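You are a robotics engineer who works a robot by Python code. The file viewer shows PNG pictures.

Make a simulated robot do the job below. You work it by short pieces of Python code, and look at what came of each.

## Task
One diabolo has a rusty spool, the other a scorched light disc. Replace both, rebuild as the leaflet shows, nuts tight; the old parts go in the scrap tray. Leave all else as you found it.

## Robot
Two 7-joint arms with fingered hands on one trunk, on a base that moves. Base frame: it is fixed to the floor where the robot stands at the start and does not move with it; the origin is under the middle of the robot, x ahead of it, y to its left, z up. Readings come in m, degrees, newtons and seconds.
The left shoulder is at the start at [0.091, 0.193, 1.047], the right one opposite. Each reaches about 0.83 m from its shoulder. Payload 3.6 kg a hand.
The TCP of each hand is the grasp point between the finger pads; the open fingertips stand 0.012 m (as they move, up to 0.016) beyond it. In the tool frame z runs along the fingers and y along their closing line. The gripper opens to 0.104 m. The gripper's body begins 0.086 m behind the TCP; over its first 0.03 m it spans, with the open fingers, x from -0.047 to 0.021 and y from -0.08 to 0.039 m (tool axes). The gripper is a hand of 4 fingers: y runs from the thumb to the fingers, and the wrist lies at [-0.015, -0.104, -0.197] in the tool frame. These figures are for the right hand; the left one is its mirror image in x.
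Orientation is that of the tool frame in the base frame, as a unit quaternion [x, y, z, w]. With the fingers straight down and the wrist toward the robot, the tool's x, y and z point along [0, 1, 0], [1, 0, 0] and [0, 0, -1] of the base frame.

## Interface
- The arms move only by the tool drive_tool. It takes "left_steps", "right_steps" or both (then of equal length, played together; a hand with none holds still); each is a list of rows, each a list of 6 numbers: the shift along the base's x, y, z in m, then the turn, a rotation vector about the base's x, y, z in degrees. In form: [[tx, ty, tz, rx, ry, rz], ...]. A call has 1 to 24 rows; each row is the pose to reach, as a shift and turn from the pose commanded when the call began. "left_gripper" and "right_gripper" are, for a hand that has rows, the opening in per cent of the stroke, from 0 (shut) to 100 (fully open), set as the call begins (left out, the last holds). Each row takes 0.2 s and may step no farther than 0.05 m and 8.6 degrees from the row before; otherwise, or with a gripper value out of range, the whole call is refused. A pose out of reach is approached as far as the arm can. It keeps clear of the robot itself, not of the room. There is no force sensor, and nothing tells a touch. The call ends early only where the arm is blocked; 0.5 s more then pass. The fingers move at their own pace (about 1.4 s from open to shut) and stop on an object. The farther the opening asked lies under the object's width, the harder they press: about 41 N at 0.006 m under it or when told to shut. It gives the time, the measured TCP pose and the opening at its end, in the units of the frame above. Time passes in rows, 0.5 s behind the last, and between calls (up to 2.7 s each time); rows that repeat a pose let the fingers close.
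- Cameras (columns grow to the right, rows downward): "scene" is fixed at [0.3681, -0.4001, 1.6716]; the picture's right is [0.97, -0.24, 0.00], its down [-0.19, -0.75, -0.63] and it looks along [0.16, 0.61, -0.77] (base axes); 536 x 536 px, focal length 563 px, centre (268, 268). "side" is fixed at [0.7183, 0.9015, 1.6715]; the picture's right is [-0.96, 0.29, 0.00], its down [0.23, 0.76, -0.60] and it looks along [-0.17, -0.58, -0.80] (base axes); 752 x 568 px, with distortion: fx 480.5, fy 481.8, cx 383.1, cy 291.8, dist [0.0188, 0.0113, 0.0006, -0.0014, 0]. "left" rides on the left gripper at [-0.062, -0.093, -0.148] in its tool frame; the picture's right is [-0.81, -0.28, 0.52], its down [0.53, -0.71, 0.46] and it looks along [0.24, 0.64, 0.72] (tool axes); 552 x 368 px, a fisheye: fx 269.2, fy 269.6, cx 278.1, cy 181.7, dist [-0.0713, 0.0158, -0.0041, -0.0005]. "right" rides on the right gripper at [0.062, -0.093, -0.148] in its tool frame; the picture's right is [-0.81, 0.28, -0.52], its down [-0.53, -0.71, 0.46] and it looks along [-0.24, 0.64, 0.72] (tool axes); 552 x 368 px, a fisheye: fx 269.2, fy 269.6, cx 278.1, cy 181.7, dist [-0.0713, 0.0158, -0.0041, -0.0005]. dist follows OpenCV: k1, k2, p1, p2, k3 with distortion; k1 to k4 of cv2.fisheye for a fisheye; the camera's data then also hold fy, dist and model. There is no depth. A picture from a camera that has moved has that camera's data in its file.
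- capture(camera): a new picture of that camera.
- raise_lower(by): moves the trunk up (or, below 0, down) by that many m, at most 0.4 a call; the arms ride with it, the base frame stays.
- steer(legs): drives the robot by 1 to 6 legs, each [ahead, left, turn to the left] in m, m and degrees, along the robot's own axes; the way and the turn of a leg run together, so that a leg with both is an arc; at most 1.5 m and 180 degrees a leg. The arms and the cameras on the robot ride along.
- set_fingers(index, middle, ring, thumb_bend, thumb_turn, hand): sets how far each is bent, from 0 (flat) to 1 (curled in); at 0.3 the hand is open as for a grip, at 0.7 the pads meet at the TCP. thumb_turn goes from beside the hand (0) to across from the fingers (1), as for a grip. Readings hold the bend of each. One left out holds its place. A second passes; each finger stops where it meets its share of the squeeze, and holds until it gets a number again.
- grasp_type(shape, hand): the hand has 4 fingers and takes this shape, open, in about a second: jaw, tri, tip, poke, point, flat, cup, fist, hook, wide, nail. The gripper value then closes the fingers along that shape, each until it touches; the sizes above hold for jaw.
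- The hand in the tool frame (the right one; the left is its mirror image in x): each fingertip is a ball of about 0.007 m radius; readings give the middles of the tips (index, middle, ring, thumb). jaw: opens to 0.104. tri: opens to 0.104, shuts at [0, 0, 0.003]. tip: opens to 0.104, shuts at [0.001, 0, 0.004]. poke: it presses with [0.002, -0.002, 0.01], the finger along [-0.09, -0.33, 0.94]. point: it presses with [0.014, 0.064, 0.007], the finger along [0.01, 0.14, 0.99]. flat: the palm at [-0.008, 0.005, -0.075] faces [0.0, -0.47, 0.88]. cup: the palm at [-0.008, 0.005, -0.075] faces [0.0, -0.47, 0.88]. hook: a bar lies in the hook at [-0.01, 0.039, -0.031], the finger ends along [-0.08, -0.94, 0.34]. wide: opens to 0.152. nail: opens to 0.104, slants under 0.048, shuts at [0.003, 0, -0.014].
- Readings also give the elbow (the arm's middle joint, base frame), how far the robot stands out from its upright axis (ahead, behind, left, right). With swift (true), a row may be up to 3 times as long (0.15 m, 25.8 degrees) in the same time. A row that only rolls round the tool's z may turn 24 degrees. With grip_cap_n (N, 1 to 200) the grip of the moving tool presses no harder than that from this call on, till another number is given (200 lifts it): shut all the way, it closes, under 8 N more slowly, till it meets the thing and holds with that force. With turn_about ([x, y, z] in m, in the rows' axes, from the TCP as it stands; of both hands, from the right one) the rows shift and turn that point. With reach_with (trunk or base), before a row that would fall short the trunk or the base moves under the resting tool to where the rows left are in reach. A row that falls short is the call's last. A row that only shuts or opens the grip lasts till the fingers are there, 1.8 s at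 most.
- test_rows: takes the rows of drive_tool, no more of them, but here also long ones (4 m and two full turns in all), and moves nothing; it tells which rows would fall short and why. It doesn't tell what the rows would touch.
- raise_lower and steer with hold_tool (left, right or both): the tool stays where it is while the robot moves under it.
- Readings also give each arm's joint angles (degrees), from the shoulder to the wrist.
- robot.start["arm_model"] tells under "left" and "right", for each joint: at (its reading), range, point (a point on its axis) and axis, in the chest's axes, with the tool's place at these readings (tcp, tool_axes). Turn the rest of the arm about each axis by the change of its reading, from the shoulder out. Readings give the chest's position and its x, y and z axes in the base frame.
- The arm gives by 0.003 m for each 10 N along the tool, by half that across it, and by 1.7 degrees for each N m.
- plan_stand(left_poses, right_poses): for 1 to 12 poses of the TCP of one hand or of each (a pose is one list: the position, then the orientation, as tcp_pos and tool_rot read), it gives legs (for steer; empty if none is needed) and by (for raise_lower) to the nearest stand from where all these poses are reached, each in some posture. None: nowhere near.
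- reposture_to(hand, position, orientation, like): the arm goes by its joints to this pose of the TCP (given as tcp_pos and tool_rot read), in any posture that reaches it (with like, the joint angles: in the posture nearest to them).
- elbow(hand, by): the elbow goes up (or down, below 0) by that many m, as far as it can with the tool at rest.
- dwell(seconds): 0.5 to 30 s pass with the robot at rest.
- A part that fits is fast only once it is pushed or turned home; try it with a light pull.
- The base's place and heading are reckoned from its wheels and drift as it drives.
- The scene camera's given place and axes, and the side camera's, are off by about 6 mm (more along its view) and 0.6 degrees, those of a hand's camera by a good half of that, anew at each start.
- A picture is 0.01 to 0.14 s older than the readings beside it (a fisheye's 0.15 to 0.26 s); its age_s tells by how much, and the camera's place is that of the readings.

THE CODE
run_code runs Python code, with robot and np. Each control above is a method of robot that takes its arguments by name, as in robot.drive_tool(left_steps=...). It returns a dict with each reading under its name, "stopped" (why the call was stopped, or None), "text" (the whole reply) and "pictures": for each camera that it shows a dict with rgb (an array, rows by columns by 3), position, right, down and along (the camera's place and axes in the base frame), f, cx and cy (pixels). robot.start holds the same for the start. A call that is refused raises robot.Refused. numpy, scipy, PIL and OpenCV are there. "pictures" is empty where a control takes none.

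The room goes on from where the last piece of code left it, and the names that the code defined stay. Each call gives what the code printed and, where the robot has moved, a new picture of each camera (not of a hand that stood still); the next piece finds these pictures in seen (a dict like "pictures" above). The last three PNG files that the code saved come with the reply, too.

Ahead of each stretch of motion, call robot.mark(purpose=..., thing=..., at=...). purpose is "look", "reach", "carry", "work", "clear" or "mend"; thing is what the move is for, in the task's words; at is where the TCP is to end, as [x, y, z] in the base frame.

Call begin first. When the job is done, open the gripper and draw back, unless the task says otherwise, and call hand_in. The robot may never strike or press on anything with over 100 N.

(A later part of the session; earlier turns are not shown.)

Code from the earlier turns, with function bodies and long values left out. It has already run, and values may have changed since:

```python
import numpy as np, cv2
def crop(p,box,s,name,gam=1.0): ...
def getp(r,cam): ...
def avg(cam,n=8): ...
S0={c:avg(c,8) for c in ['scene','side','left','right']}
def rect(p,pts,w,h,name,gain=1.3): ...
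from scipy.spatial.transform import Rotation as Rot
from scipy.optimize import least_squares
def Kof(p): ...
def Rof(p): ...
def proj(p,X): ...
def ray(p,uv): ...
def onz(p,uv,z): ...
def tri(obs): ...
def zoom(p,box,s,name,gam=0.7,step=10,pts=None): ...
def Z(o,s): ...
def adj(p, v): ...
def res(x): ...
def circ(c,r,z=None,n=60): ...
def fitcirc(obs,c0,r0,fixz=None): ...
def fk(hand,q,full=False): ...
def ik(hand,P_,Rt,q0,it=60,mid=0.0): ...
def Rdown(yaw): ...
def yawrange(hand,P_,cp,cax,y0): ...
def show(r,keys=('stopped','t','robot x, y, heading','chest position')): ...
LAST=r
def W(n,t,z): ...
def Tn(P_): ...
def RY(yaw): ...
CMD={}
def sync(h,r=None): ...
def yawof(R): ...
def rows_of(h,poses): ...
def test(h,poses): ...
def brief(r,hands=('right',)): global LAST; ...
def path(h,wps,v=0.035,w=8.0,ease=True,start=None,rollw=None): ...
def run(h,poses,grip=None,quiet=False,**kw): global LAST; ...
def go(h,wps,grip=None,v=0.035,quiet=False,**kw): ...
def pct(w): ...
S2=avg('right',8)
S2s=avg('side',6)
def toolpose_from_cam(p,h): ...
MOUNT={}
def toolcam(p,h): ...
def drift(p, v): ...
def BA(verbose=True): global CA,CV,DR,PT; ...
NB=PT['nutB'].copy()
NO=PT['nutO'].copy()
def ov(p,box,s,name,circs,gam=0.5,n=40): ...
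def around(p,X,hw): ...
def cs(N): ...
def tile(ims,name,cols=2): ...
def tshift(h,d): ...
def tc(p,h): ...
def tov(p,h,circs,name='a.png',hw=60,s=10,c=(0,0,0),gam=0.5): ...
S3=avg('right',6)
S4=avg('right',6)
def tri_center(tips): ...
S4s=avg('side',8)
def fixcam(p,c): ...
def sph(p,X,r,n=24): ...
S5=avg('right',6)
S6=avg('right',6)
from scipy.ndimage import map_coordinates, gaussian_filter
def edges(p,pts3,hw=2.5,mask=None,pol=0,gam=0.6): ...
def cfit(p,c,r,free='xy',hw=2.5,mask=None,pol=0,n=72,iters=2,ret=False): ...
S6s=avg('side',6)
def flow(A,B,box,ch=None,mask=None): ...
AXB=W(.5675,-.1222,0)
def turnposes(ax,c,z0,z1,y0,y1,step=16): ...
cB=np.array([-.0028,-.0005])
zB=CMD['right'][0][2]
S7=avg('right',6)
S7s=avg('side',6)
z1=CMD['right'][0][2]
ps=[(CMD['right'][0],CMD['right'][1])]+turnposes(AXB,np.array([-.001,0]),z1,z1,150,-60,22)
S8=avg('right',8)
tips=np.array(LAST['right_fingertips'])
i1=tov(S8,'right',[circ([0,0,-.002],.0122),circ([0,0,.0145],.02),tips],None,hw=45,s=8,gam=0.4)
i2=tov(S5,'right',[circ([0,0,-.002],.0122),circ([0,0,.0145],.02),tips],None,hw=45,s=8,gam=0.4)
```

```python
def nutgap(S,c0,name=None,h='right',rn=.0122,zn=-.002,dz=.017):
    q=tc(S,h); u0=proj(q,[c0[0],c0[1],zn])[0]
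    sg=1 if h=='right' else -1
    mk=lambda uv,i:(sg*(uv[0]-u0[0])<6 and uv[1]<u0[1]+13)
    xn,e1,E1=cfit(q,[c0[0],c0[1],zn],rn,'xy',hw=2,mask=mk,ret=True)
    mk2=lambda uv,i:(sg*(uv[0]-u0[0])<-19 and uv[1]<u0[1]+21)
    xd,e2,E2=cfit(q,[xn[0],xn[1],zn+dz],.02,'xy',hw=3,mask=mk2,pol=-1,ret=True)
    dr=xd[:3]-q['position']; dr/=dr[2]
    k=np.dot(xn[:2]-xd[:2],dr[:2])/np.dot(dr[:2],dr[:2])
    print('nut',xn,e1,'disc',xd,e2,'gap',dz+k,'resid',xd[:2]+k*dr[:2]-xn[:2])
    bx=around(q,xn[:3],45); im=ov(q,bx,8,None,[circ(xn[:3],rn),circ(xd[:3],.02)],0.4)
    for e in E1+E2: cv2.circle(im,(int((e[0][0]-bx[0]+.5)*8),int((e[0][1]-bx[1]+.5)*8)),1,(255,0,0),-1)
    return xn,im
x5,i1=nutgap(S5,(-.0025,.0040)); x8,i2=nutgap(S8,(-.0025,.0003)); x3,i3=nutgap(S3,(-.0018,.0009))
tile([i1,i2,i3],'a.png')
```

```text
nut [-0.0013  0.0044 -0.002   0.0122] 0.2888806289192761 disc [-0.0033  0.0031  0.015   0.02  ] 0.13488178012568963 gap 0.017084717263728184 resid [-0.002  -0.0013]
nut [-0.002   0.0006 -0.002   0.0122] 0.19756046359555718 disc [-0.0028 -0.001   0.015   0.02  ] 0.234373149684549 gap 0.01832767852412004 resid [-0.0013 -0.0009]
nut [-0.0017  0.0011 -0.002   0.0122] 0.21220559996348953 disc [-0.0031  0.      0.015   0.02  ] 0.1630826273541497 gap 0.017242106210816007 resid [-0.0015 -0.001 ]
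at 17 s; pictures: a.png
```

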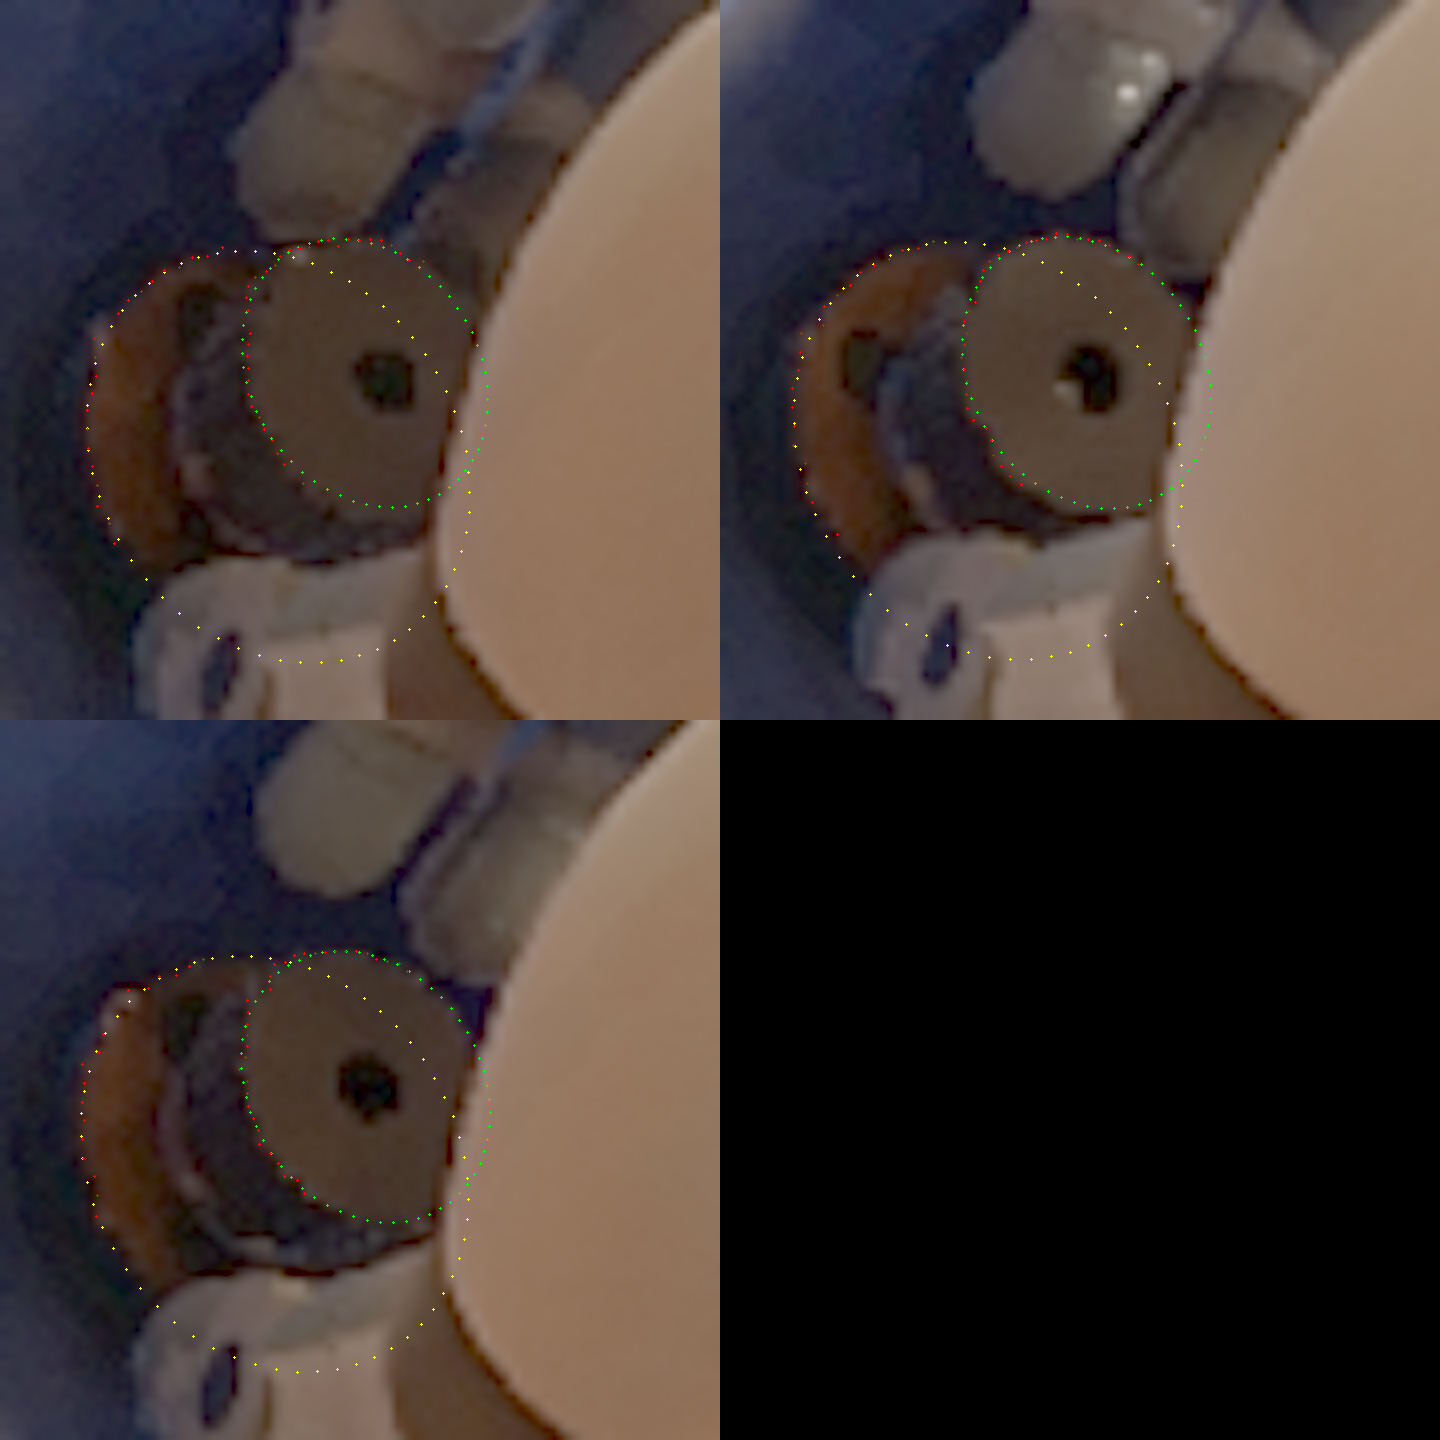

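```python
def grip_here(h,cap,rows=1):
    r=run(h,[(CMD[h][0],CMD[h][1])]*rows,grip=0,grip_cap_n=cap,quiet=True)
    c,R=tri_center(r[h+'_fingertips']); print('grip',c,round(R,4),r[h+'_gripper_width']); return c
def stroke(h,ax,y0,y1,dz,cap=25,cdef=(-.0025,0),step=18):
    c=grip_here(h,cap); c=0.5*(np.clip(c,-.004,.004)+np.array(cdef)); z=CMD[h][0][2]
    r=run(h,turnposes(ax,c,z,z+dz,y0,y1,step),quiet=True); print(' after',tri_center(r[h+'_fingertips']),r[h+'_gripper_width'],r[h+'_joint angles']); return c
def back(h,ax,y0,y1,dz=0,c=(-.001,0)):
    z=CMD[h][0][2]
    return run(h,[(CMD[h][0],CMD[h][1])]+turnposes(ax,np.array(c),z,z+dz,y0,y1,22),grip=pct(.035),quiet=True)
stroke('right',AXB,-60,130,.0012)
r=back('right',AXB,130,-60); brief(r)
S9=avg('right',8); x9,i1=nutgap(S9,(-.002,.0005),dz=.019); tile([i1],'a.png',1)
```

```text
grip [-0.0025 -0.0013] 0.0176 0.0158
 after (array([-0.002 , -0.0014]), np.float64(0.01735814801616728)) 0.0143 [132.9, 45.5, -80.4, 96.2, 133.2, -94.6, -72.6]
t=25.0 stopped=None
 right: T=[ 0.5681 -0.1222  0.9536] yaw=-60.2 err(mm,T)=[-0.3 -0.5  0.2] roterr=[ 0.35 -0.1  -0.19] w=0.0354 q=[156.0, 30.0, -101.9, 121.9, 93.9, -110.8, 144.6] elbow=[ 0.4593 -0.3221  1.1889]
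   tips=[[0.009, 0.024, 0.0033], [-0.0092, 0.0253, 0.0037], [-0.0252, -0.0074, -0.0558], [0.0, -0.0262, 0.0023]] bend=[0.57, 0.56, 0.95, 0.56, 1.0]
nut [-0.0016  0.0003 -0.002   0.0122] 0.25957654479392706 disc [-0.0025 -0.0006  0.017   0.02  ] 0.29398775944695577 gap 0.019296017462116642 resid [-0.001  -0.0007]
at 25 s; pictures: scene, side, a.png
```

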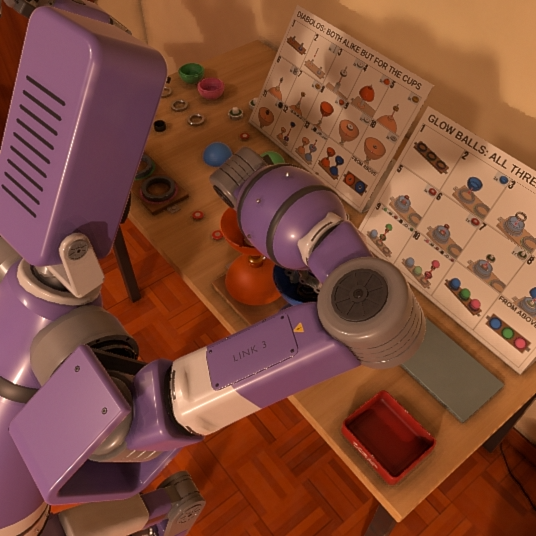

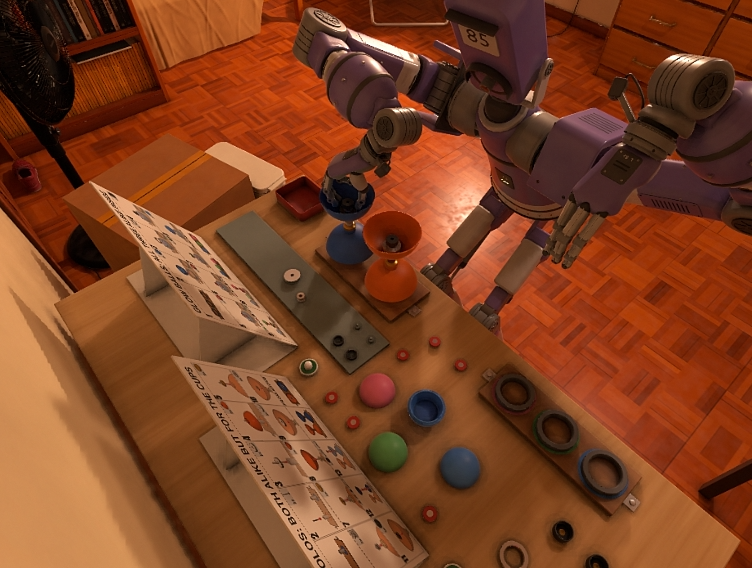

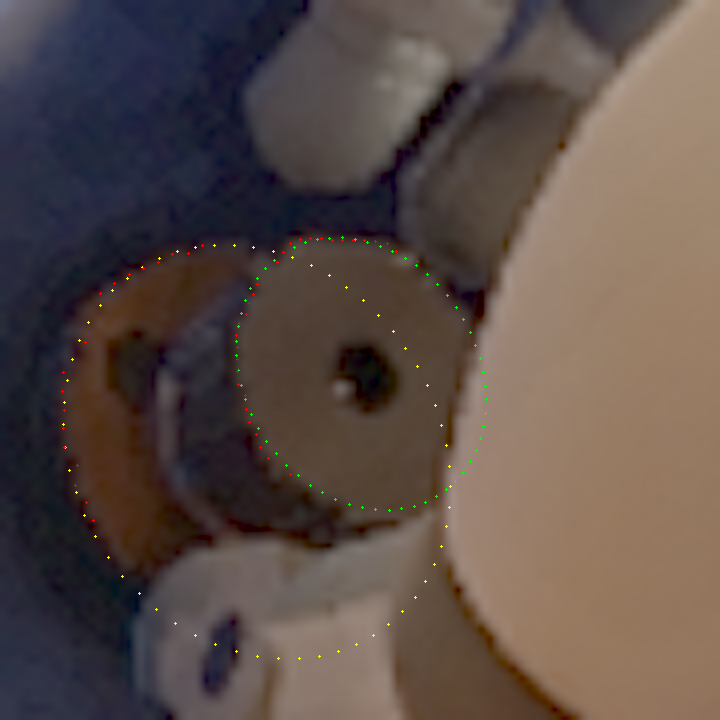

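```python
stroke('right',AXB,-60,130,.0011)
r=back('right',AXB,130,-60)
S10=avg('right',8); x10,i1=nutgap(S10,(-.002,.0005),dz=.020); tile([i1],'a.png',1)
```

```text
grip [-0.0023 -0.0032] 0.0201 0.0195
 after (array([-0.0018, -0.0019]), np.float64(0.017100762432451594)) 0.014 [132.1, 45.6, -79.9, 96.6, 132.8, -94.4, -72.1]
Traceback (most recent call last):
  File "code27", line 3, in <module>
    r=back('right',AXB,130,-60)
  File "code26", line 10, in back
    return run(h,[(CMD[h][0],CMD[h][1])]+turnposes(ax,np.array(c),z,z+dz,y0,y1,22),grip=pct(.035),quiet=True)
  File "code11", line 31, in run
    r=robot.drive_tool(**a)
Refused: row 2 steps farther than a row can; nothing moved
at 30 s; pictures: scene, right, side
```

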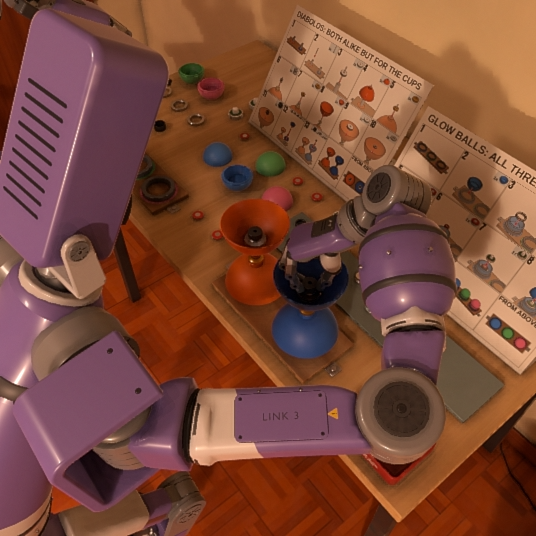

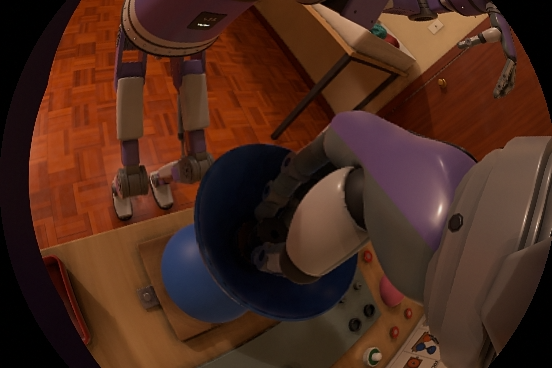

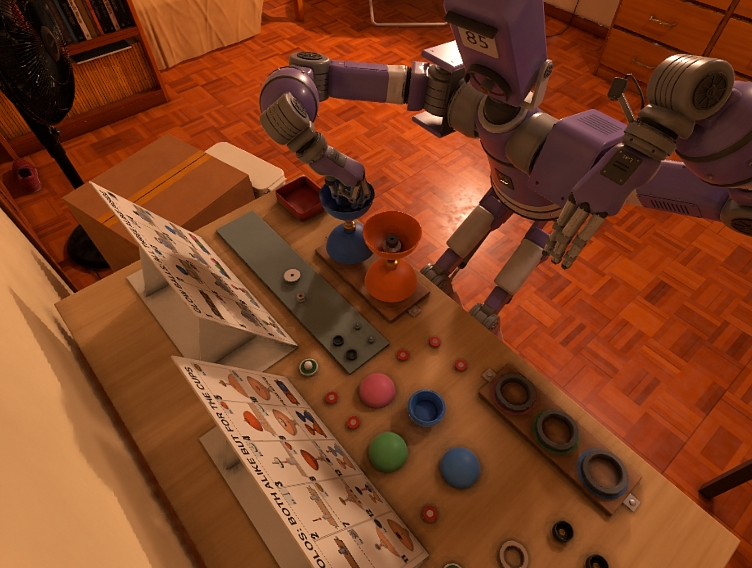

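```python
A=avg('right',8); As=avg('side',6)
r=run('right',[(CMD['right'][0]+[0,0,.003],CMD['right'][1])])
B=avg('right',8); Bs=avg('side',6)
print('cup in side',[flow(As,Bs,b) for b in[(324,207,340,222),(340,216,358,234)]],'hand in side',flow(As,Bs,(318,160,345,180)))
print('rim in hand cam',flow(A,B,(190,180,225,260)),flow(A,B,(215,138,290,165)))
tile([tov(S,'right',[],None,hw=45,s=8,gam=0.35) for S in(A,B)],'a.png')
```

```text
t=30.2 stopped=None
 right: T=[ 0.5647 -0.1222  0.9561] yaw=130.0 err(mm,T)=[ 0.1  0.3 -1.4] roterr=[-0.03  0.23 -0.02] w=0.0146 q=[130.8, 45.4, -79.8, 96.2, 132.1, -94.2, -72.7] elbow=[ 0.4493 -0.3948  1.0847]
   tips=[[0.0089, 0.0114, 0.004], [-0.0099, 0.0136, 0.0044], [-0.0254, -0.0036, -0.0664], [-0.0015, -0.0183, 0.0022]] bend=[0.66, 0.65, 1.0, 0.62, 1.0]
cup in side [array([0.12, 0.04]), array([-0.09, -0.58])] hand in side [ 0.03 -0.25]
rim in hand cam [1.14 0.08] [0.23 0.38]
at 30 s; pictures: scene, side, a.png
```

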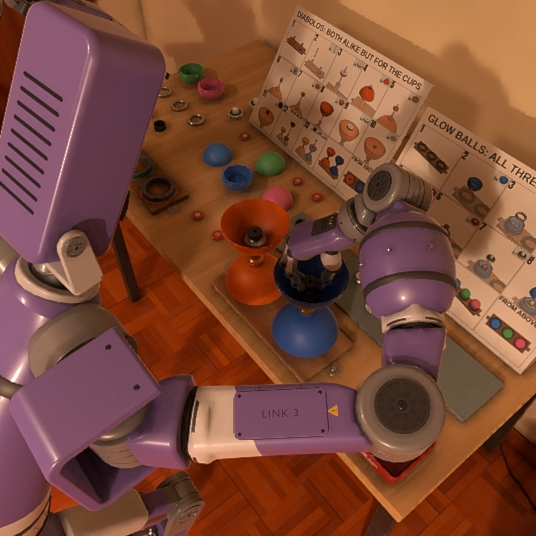

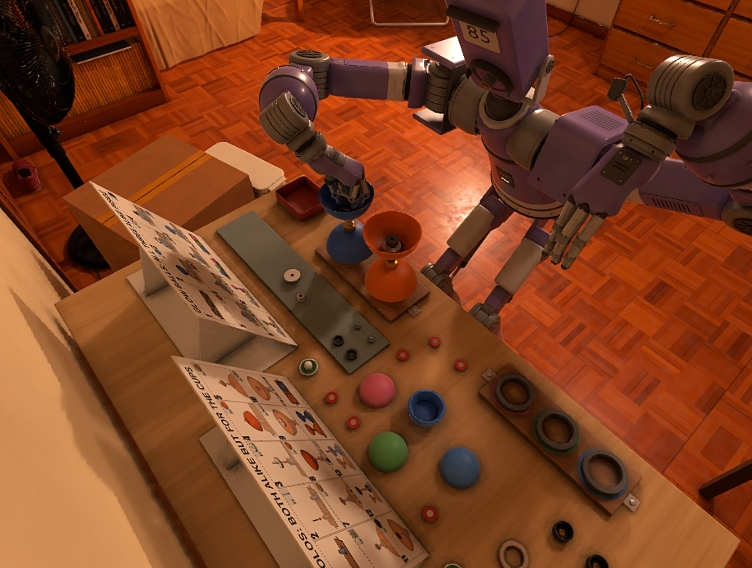

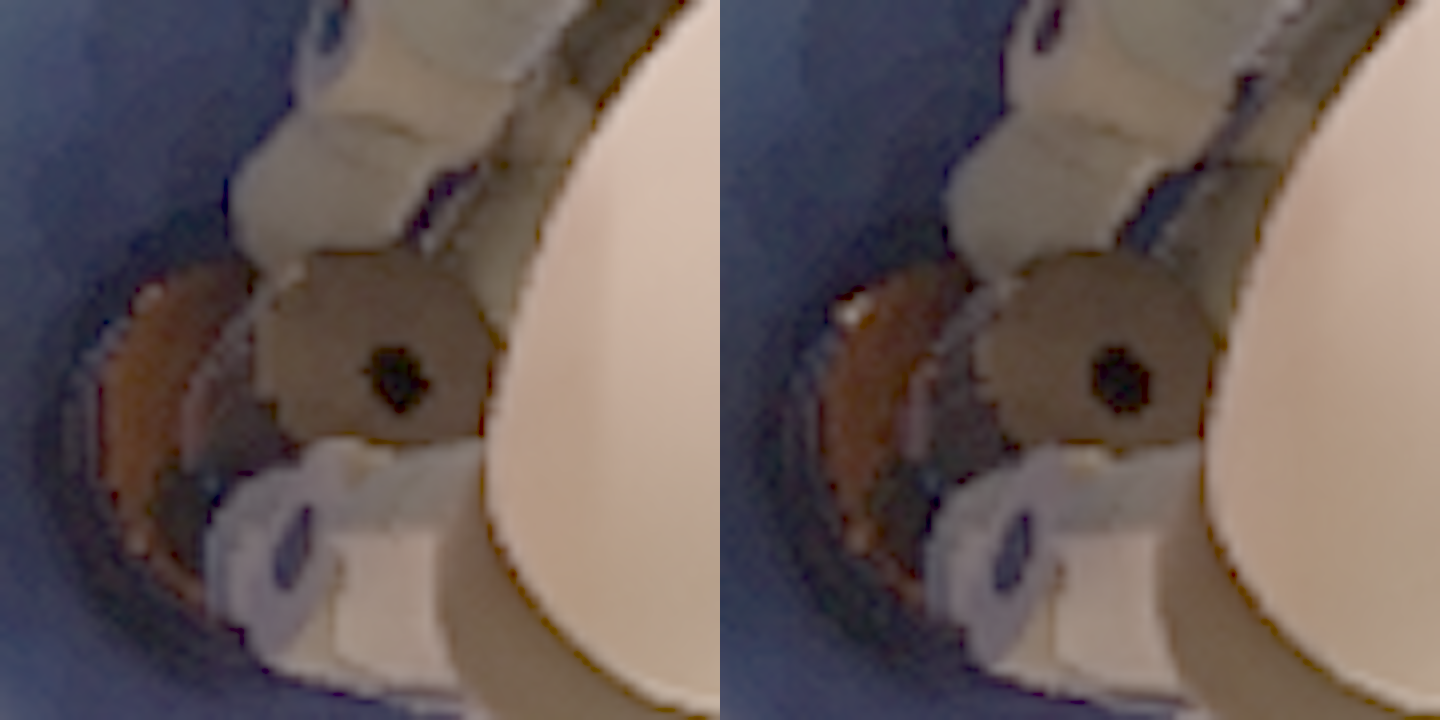

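```python
def back(h,ax,y0,y1,dz=0,c=(-.001,0)):
    z=CMD[h][0][2]; c=np.array(c)
    first=(np.r_[ax[:2],z]-RY(y0)@np.r_[c,0],RY(y0))
    return run(h,[CMD[h],first]+turnposes(ax,c,z,z+dz,y0,y1,22),grip=pct(.035),quiet=True)
run('right',[(CMD['right'][0]-[0,0,.0033],CMD['right'][1])],quiet=True)
r=back('right',AXB,130,-60)
S10=avg('right',8); x10,i1=nutgap(S10,(-.002,.0005),dz=.020); 
Bs=avg('side',6); print([flow(S0['side'],Bs,b) for b in[(324,207,340,222),(340,216,358,234),(322,232,362,268)]])
tile([i1],'a.png',1)
```

```text
nut [-0.0003 -0.0015 -0.002   0.0122] 0.11468265615667203 disc [-0.0022 -0.0012  0.018   0.02  ] 0.2059587425694738 gap 0.017924531198198267 resid [-0.0012 -0.0008]
[array([0.04, 0.18]), array([0.1 , 0.05]), array([0.13, 0.09])]
at 35 s; pictures: scene, right, side, a.png
```

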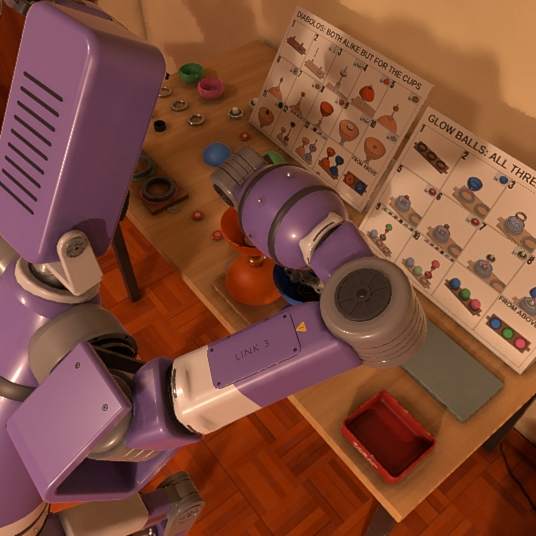

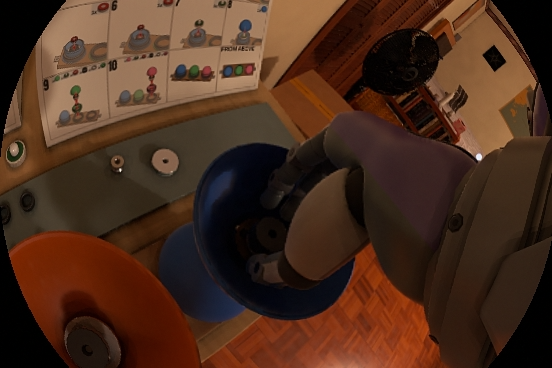

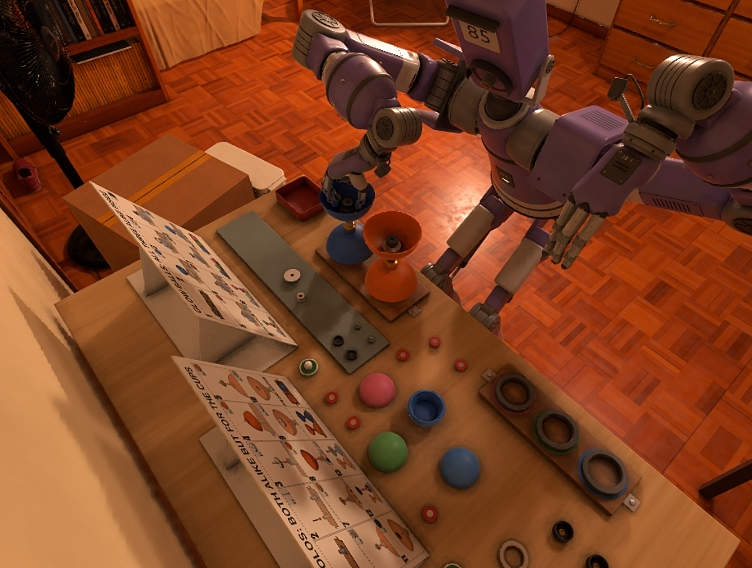

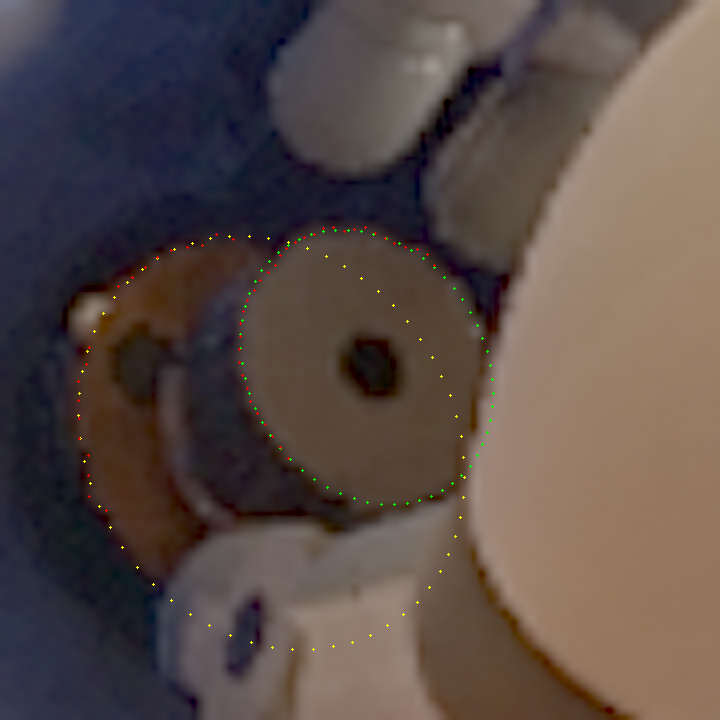

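```python
Bs=avg('side',12)
tile([zoom(p,(330,186,366,222),13,None,0.45,step=5) for p in(S2s,S7s,As,Bs)],'a.png')
tile([zoom(S,(232,205,300,265),10,None,0.35,step=0) for S in(S3,S8,S9,S10)],'b.png')
```

```text
at 35 s; pictures: a.png, b.png
```

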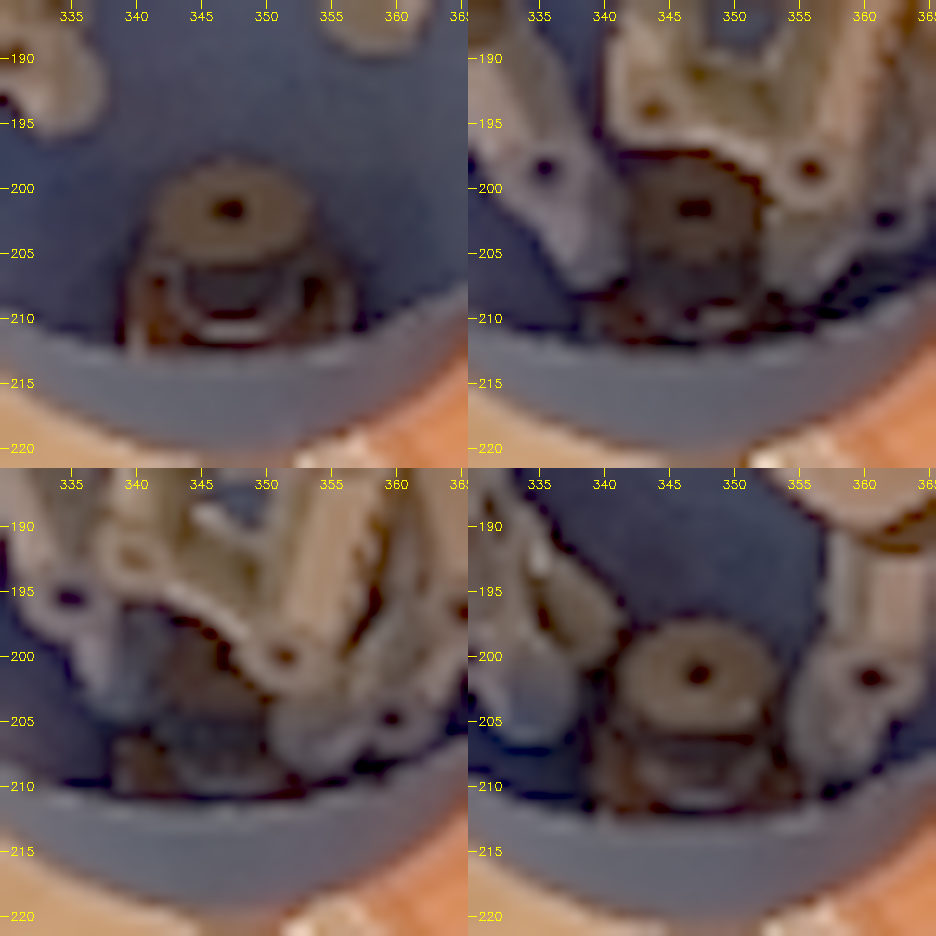

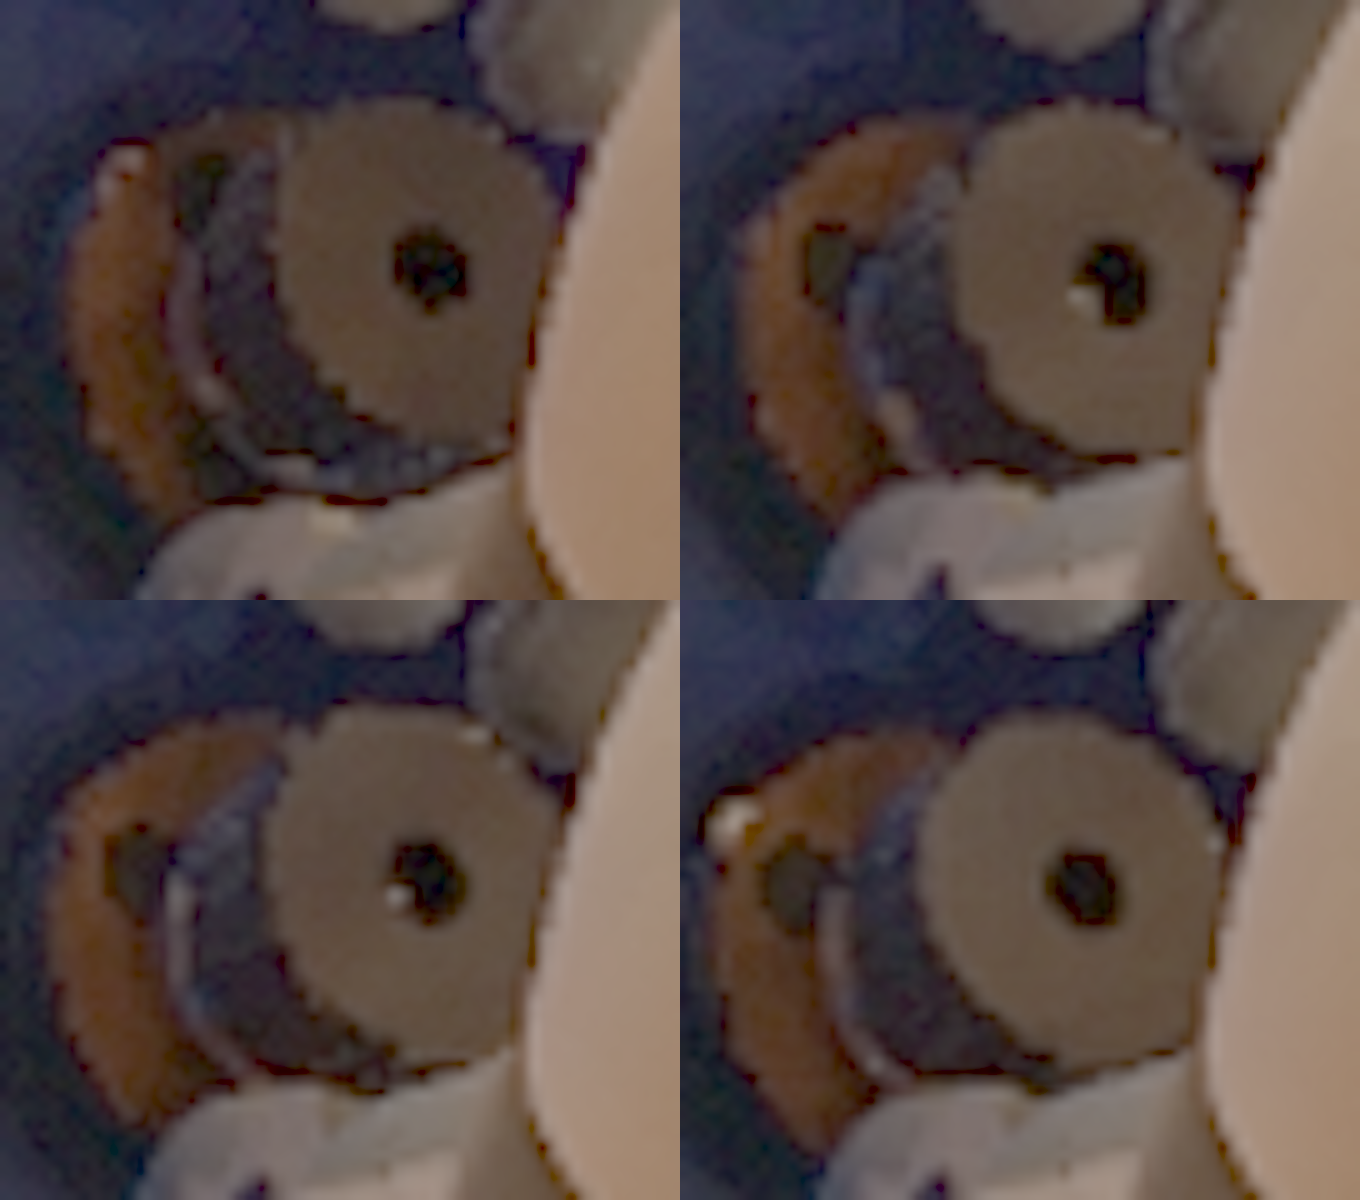

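```python
brief(LAST)
sift=cv2.SIFT_create(contrastThreshold=0.02)
def feats(S):
    g=cv2.cvtColor(cv2.resize((255*(S['f32']/255)**.6).astype(np.uint8),None,fx=2,fy=2,interpolation=cv2.INTER_CUBIC),cv2.COLOR_RGB2GRAY)
    k,dsc=sift.detectAndCompute(g,None); return np.array([(np.array(x.pt)+.5)/2-.5 for x in k]),dsc
def relrot(A,B):
    ka,da=feats(A);kb,db=feats(B); m=cv2.BFMatcher().knnMatch(da,db,k=2); m=[a for a,b in m if a.distance<.7*b.distance]
    I=dict(A); I['right'],I['down'],I['along']=np.eye(3)
    pa=np.array([ka[x.queryIdx] for x in m]); pb=np.array([kb[x.trainIdx] for x in m])
    ok=(pa[:,1]<125)&(np.linalg.norm(pa-pb,axis=1)<25)
    a=np.array([ray(I,x) for x in pa[ok]]); b=np.array([ray(I,x) for x in pb[ok]])
    s=least_squares(lambda v:(Rot.from_rotvec(v).apply(b)-a).ravel()*269,np.zeros(3),loss='cauchy',f_scale=.5)
    return 'true(tool)',np.degrees(MOUNT['right'][1].T@s.x),'reported',MOUNT['right'][1].T@Rot.from_matrix(Rof(A)@Rof(B).T).as_rotvec(degrees=True),ok.sum(),np.median(np.abs(s.fun))
print(relrot(S8,S9)); print(relrot(S8,S10)); print(relrot(S3,S4)); print(relrot(S4,S5)); print(relrot(S5,S6))
```

```text
t=35.0 stopped=None
 right: T=[ 0.5686 -0.1231  0.9563] yaw=-60.1 err(mm,T)=[ 0.2 -1.4  2.1] roterr=[-0.11 -0.12 -0.09] w=0.0355 q=[154.1, 30.1, -100.8, 121.9, 92.9, -111.9, 144.7] elbow=[ 0.463  -0.3269  1.1834]
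   tips=[[0.0077, 0.0256, 0.0046], [-0.0087, 0.025, 0.0038], [-0.0251, -0.0073, -0.0553], [-0.0002, -0.0262, 0.0028]] bend=[0.56, 0.56, 0.95, 0.56, 1.0]
('true(tool)', array([-0.029 ,  0.0975, -0.0218]), 'reported', array([ 0.3136,  0.2008, -0.1264]), np.int64(596), np.float64(0.15806347023973966))
('true(tool)', array([-0.5247,  0.6236,  2.2333]), 'reported', array([ 0.1007, -0.081 , -0.2745]), np.int64(497), np.float64(0.20137729137877225))
('true(tool)', array([ 0.6348, -0.3431,  0.071 ]), 'reported', array([ 0.151 ,  0.0205, -0.0314]), np.int64(573), np.float64(0.35145678070026587))
('true(tool)', array([-0.0064,  0.0137,  0.0077]), 'reported', array([-0.0619, -0.0302,  0.0321]), np.int64(1270), np.float64(0.05160523679966966))
('true(tool)', array([-0.2631,  0.164 , -0.021 ]), 'reported', array([-0.0154,  0.0039, -0.0318]), np.int64(631), np.float64(0.2307994680638772))
at 35 s; pictures: none, as the robot has not moved
```

```python
S11=avg('right',8); print(S10['age_s'],S11['age_s'],S8['age_s'],S9['age_s'],S3['age_s'],S2['age_s']); print(relrot(S10,S11)); print(relrot(S8,S11))
print([robot.capture(camera='right')['pictures']['right']['age_s'] for i in range(8)])
```

```text
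0.243 0.243 0.237 0.247 0.255 0.254
('true(tool)', array([ 0.0001, -0.0004,  0.0004]), 'reported', array([-0.,  0., -0.]), np.int64(1927), np.float64(0.01239114203854097))
('true(tool)', array([-0.5228,  0.6203,  2.2352]), 'reported', array([ 0.1007, -0.081 , -0.2745]), np.int64(487), np.float64(0.18426785391443345))
[0.243, 0.243, 0.243, 0.243, 0.243, 0.243, 0.243, 0.243]
at 35 s; pictures: none, as the robot has not moved
```

```python
def topfit(S,N,cam='side',r=.0122):
    q=fixcam(S,cam); x,e,E=cfit(q,N,r,'xy',hw=1.5,pol=-1,ret=True,n=48); return proj(q,x[:3])[0],e
for nm,p in(('S0',S0['side']),('S2',S2s),('now',Bs)):
    print(nm,topfit(p,NB),topfit(p,NO),flow(S2s,p,(341,197,354,207)),flow(S2s,p,(335,210,360,222)))
q=fixcam(Bs,'side'); print(proj(q,NB+[0,0,.001])-proj(q,NB))
print(flow(S8,S9,(238,215,262,252)),flow(S8,S9,(258,213,286,250)),flow(S8,S10,(238,215,262,252)),flow(S8,S10,(258,213,286,250)))
```

```text
S0 (array([347.8517, 201.8457]), np.float64(0.36703377024002903)) (array([392.0207, 238.5094]), np.float64(0.6086260743964579)) [6.54 1.21] [0.01 0.  ]
S2 (array([347.2419, 202.0018]), np.float64(0.3947421950289756)) (array([392.4766, 238.6569]), np.float64(0.5317470099404555)) [0. 0.] [ 0. -0.]
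now (array([347.1642, 201.4003]), np.float64(0.3164136959361696)) (array([392.4871, 238.7128]), np.float64(0.46021410793651957)) [0.3  0.03] [0.07 0.07]
[[-0.0278 -0.3456]]
[-0.83  0.2 ] [-0.08  0.14] [-2.91  1.13] [-2.8   1.19]
at 35 s; pictures: none, as the robot has not moved
```

```python
def hold(h,n=1,**kw): return run(h,[(CMD[h][0],CMD[h][1])]*n,quiet=True,**kw)
pz=CMD['right'][0].copy(); pz[2]=.9512
run('right',[(pz,RY(-60))],quiet=True)
r=run('right',[(pz,RY(-60))],grip=0,grip_cap_n=200); print(tri_center(r['right_fingertips']))
G0=avg('right',6)
c=0.5*(np.clip(tri_center(r['right_fingertips'])[0],-.004,.004)+[-.0025,0])
ps=turnposes(AXB,c,.9512,.9515,-60,120,18)
ps=[(np.r_[AXB[:2],.9512]-RY(-60)@np.r_[c,0],RY(-60))]+ps+[ps[-1]]
r=run('right',ps); print(tri_center(r['right_fingertips']))
G1=avg('right',8); G1s=avg('side',6)
tile([tov(S,'right',[],None,hw=45,s=8,gam=0.35) for S in(G0,G1)],'a.png')
print([flow(S2s,G1s,b) for b in[(335,210,360,222),(340,216,358,234)]])
```

```text
t=36.7 stopped=None
 right: T=[ 0.5687 -0.1214  0.9528] yaw=-59.8 err(mm,T)=[0.3 0.3 1.6] roterr=[ 0.01 -0.11  0.17] w=0.017 q=[155.1, 29.7, -102.5, 122.0, 93.1, -110.4, 144.9] elbow=[ 0.4601 -0.3246  1.1903]
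   tips=[[0.0083, 0.0138, 0.0038], [-0.0079, 0.0157, 0.004], [-0.0252, -0.0073, -0.0578], [0.0, -0.0184, 0.0026]] bend=[0.65, 0.64, 0.96, 0.62, 1.0]
(array([-0.0016, -0.0008]), np.float64(0.01766352907957707))
t=39.8 stopped=None
 right: T=[ 0.5663 -0.1211  0.9516] yaw=120.0 err(mm,T)=[0.8 1.8 0.1] roterr=[0.56 0.26 0.02] w=0.0116 q=[133.0, 49.3, -83.3, 100.1, 132.0, -86.4, -66.1] elbow=[ 0.4337 -0.4126  1.0875]
   tips=[[0.008, 0.0018, 0.0005], [-0.0079, 0.0206, 0.0041], [-0.0247, -0.0047, -0.0658], [-0.0139, -0.0118, -0.0012]] bend=[0.73, 0.6, 1.0, 0.63, 1.0]
(array([-0.0085,  0.004 ]), np.float64(0.016653333701145197))
[array([0.37, 3.2 ]), array([0.31, 1.26])]
at 40 s; pictures: scene, right, side, a.png
```

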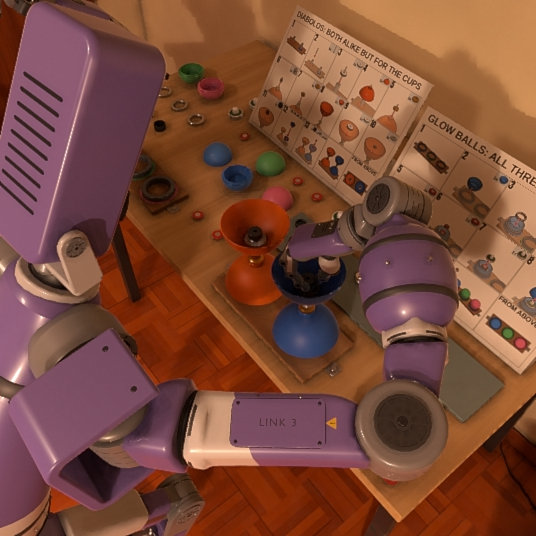

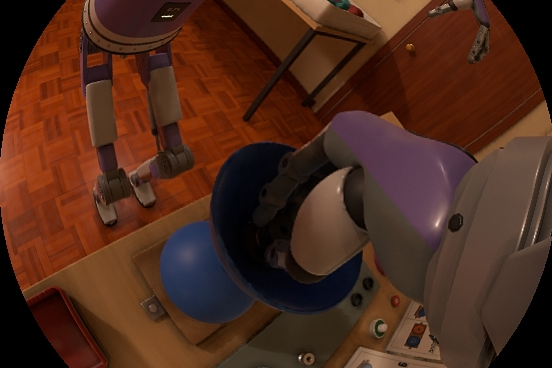

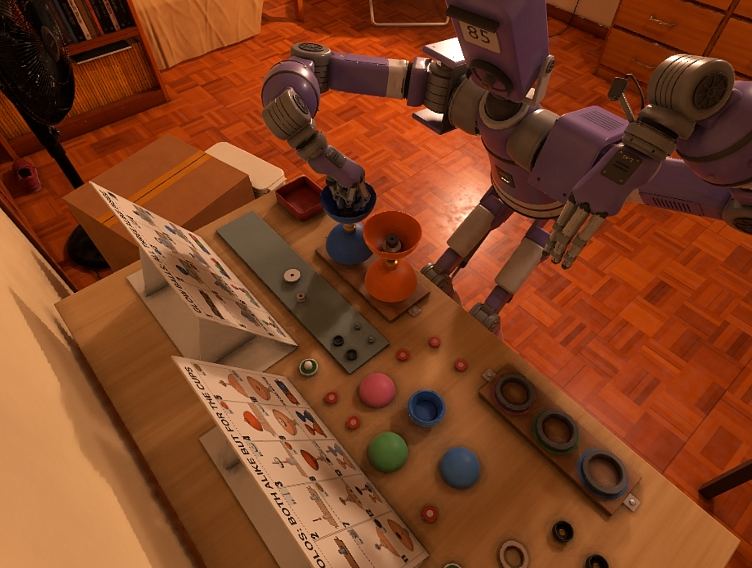

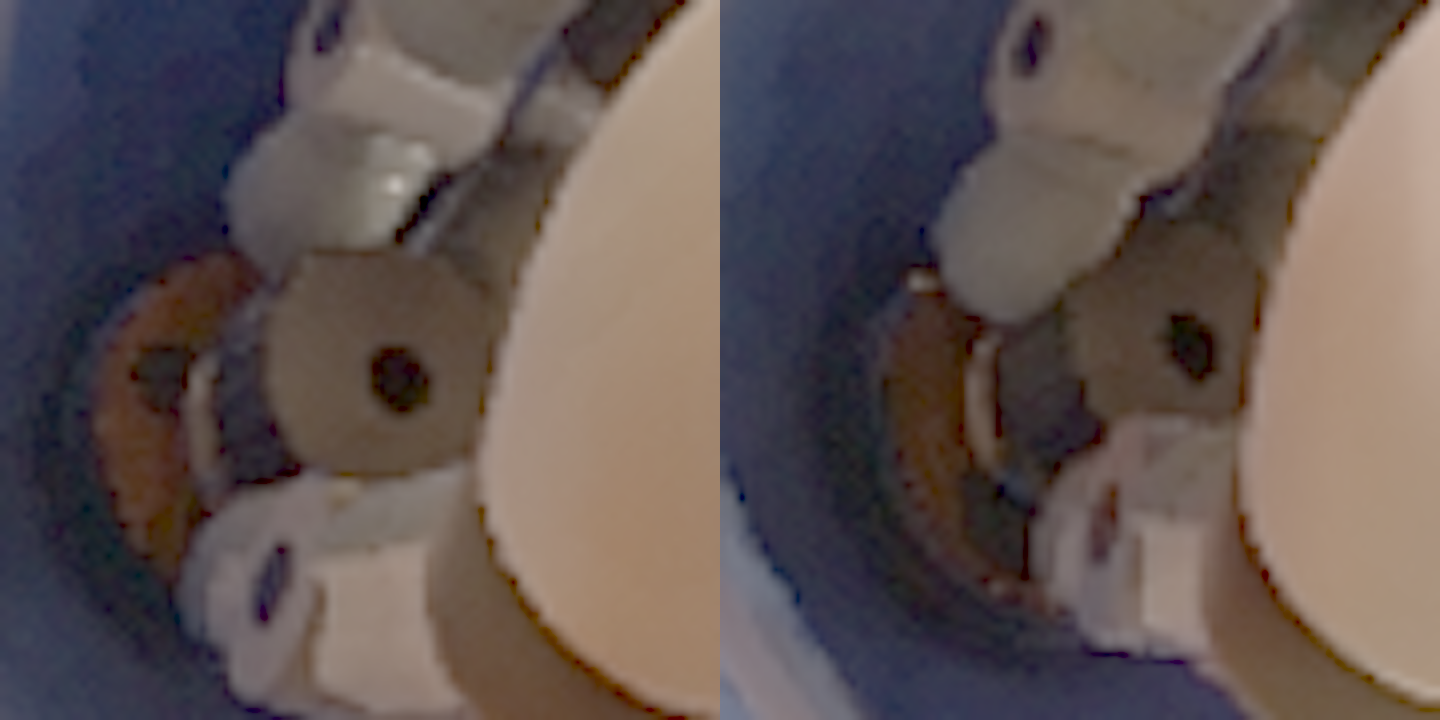

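```python
robot.mark(purpose='mend',thing='nut of the blue diabolo',at=[float(AXB[0]),float(AXB[1]),.9512])
def back(h,ax,y0,y1,dz=0,c=(-.001,0),settle=1):
    z=CMD[h][0][2]; c=np.array(c)
    first=(np.r_[ax[:2],z]-RY(y0)@np.r_[c,0],RY(y0)); ps=turnposes(ax,c,z,z+dz,y0,y1,22)
    return run(h,[CMD[h],first]+ps+[ps[-1]]*settle,grip=pct(.036),quiet=True)
r=back('right',AXB,120,-30,settle=2); brief(r)
S12=avg('right',10); S12s=avg('side',10)
x,i1=nutgap(S12,(-.001,-.001),dz=.018)
tile([zoom(S,(232,205,300,265),10,None,0.35,step=0) for S in(S3,S12)],'b.png')
print(topfit(S12s,NB),[flow(S2s,S12s,b) for b in[(335,210,360,222),(340,216,358,234)]])
tile([zoom(p,(330,186,366,222),16,None,0.45,step=5) for p in(S2s,S12s)],'a.png')
```

```text
t=43.2 stopped=None
 right: T=[ 0.5673 -0.1239  0.9525] yaw=-30.0 err(mm,T)=[-0.7 -2.6  1. ] roterr=[ 0.29 -0.15 -0.03] w=0.0372 q=[152.8, 40.3, -97.8, 132.8, 80.2, -101.7, 118.0] elbow=[ 0.4391 -0.3715  1.1697]
   tips=[[0.0087, 0.025, 0.0047], [-0.0087, 0.0247, 0.0044], [-0.0246, -0.0074, -0.0563], [0.0, -0.0261, 0.003]] bend=[0.56, 0.56, 0.95, 0.55, 1.0]
nut [-0.0008  0.0017 -0.002   0.0122] 0.16628586813819887 disc [-0.0021  0.0011  0.016   0.02  ] 0.12274369084530265 gap 0.017718699685387113 resid [-0.0012 -0.0008]
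(array([347.1448, 200.9793]), np.float64(0.19530134804025995)) [array([0.05, 0.03]), array([0.  , 0.02])]
at 43 s; pictures: scene, right, side, b.png, a.png
```

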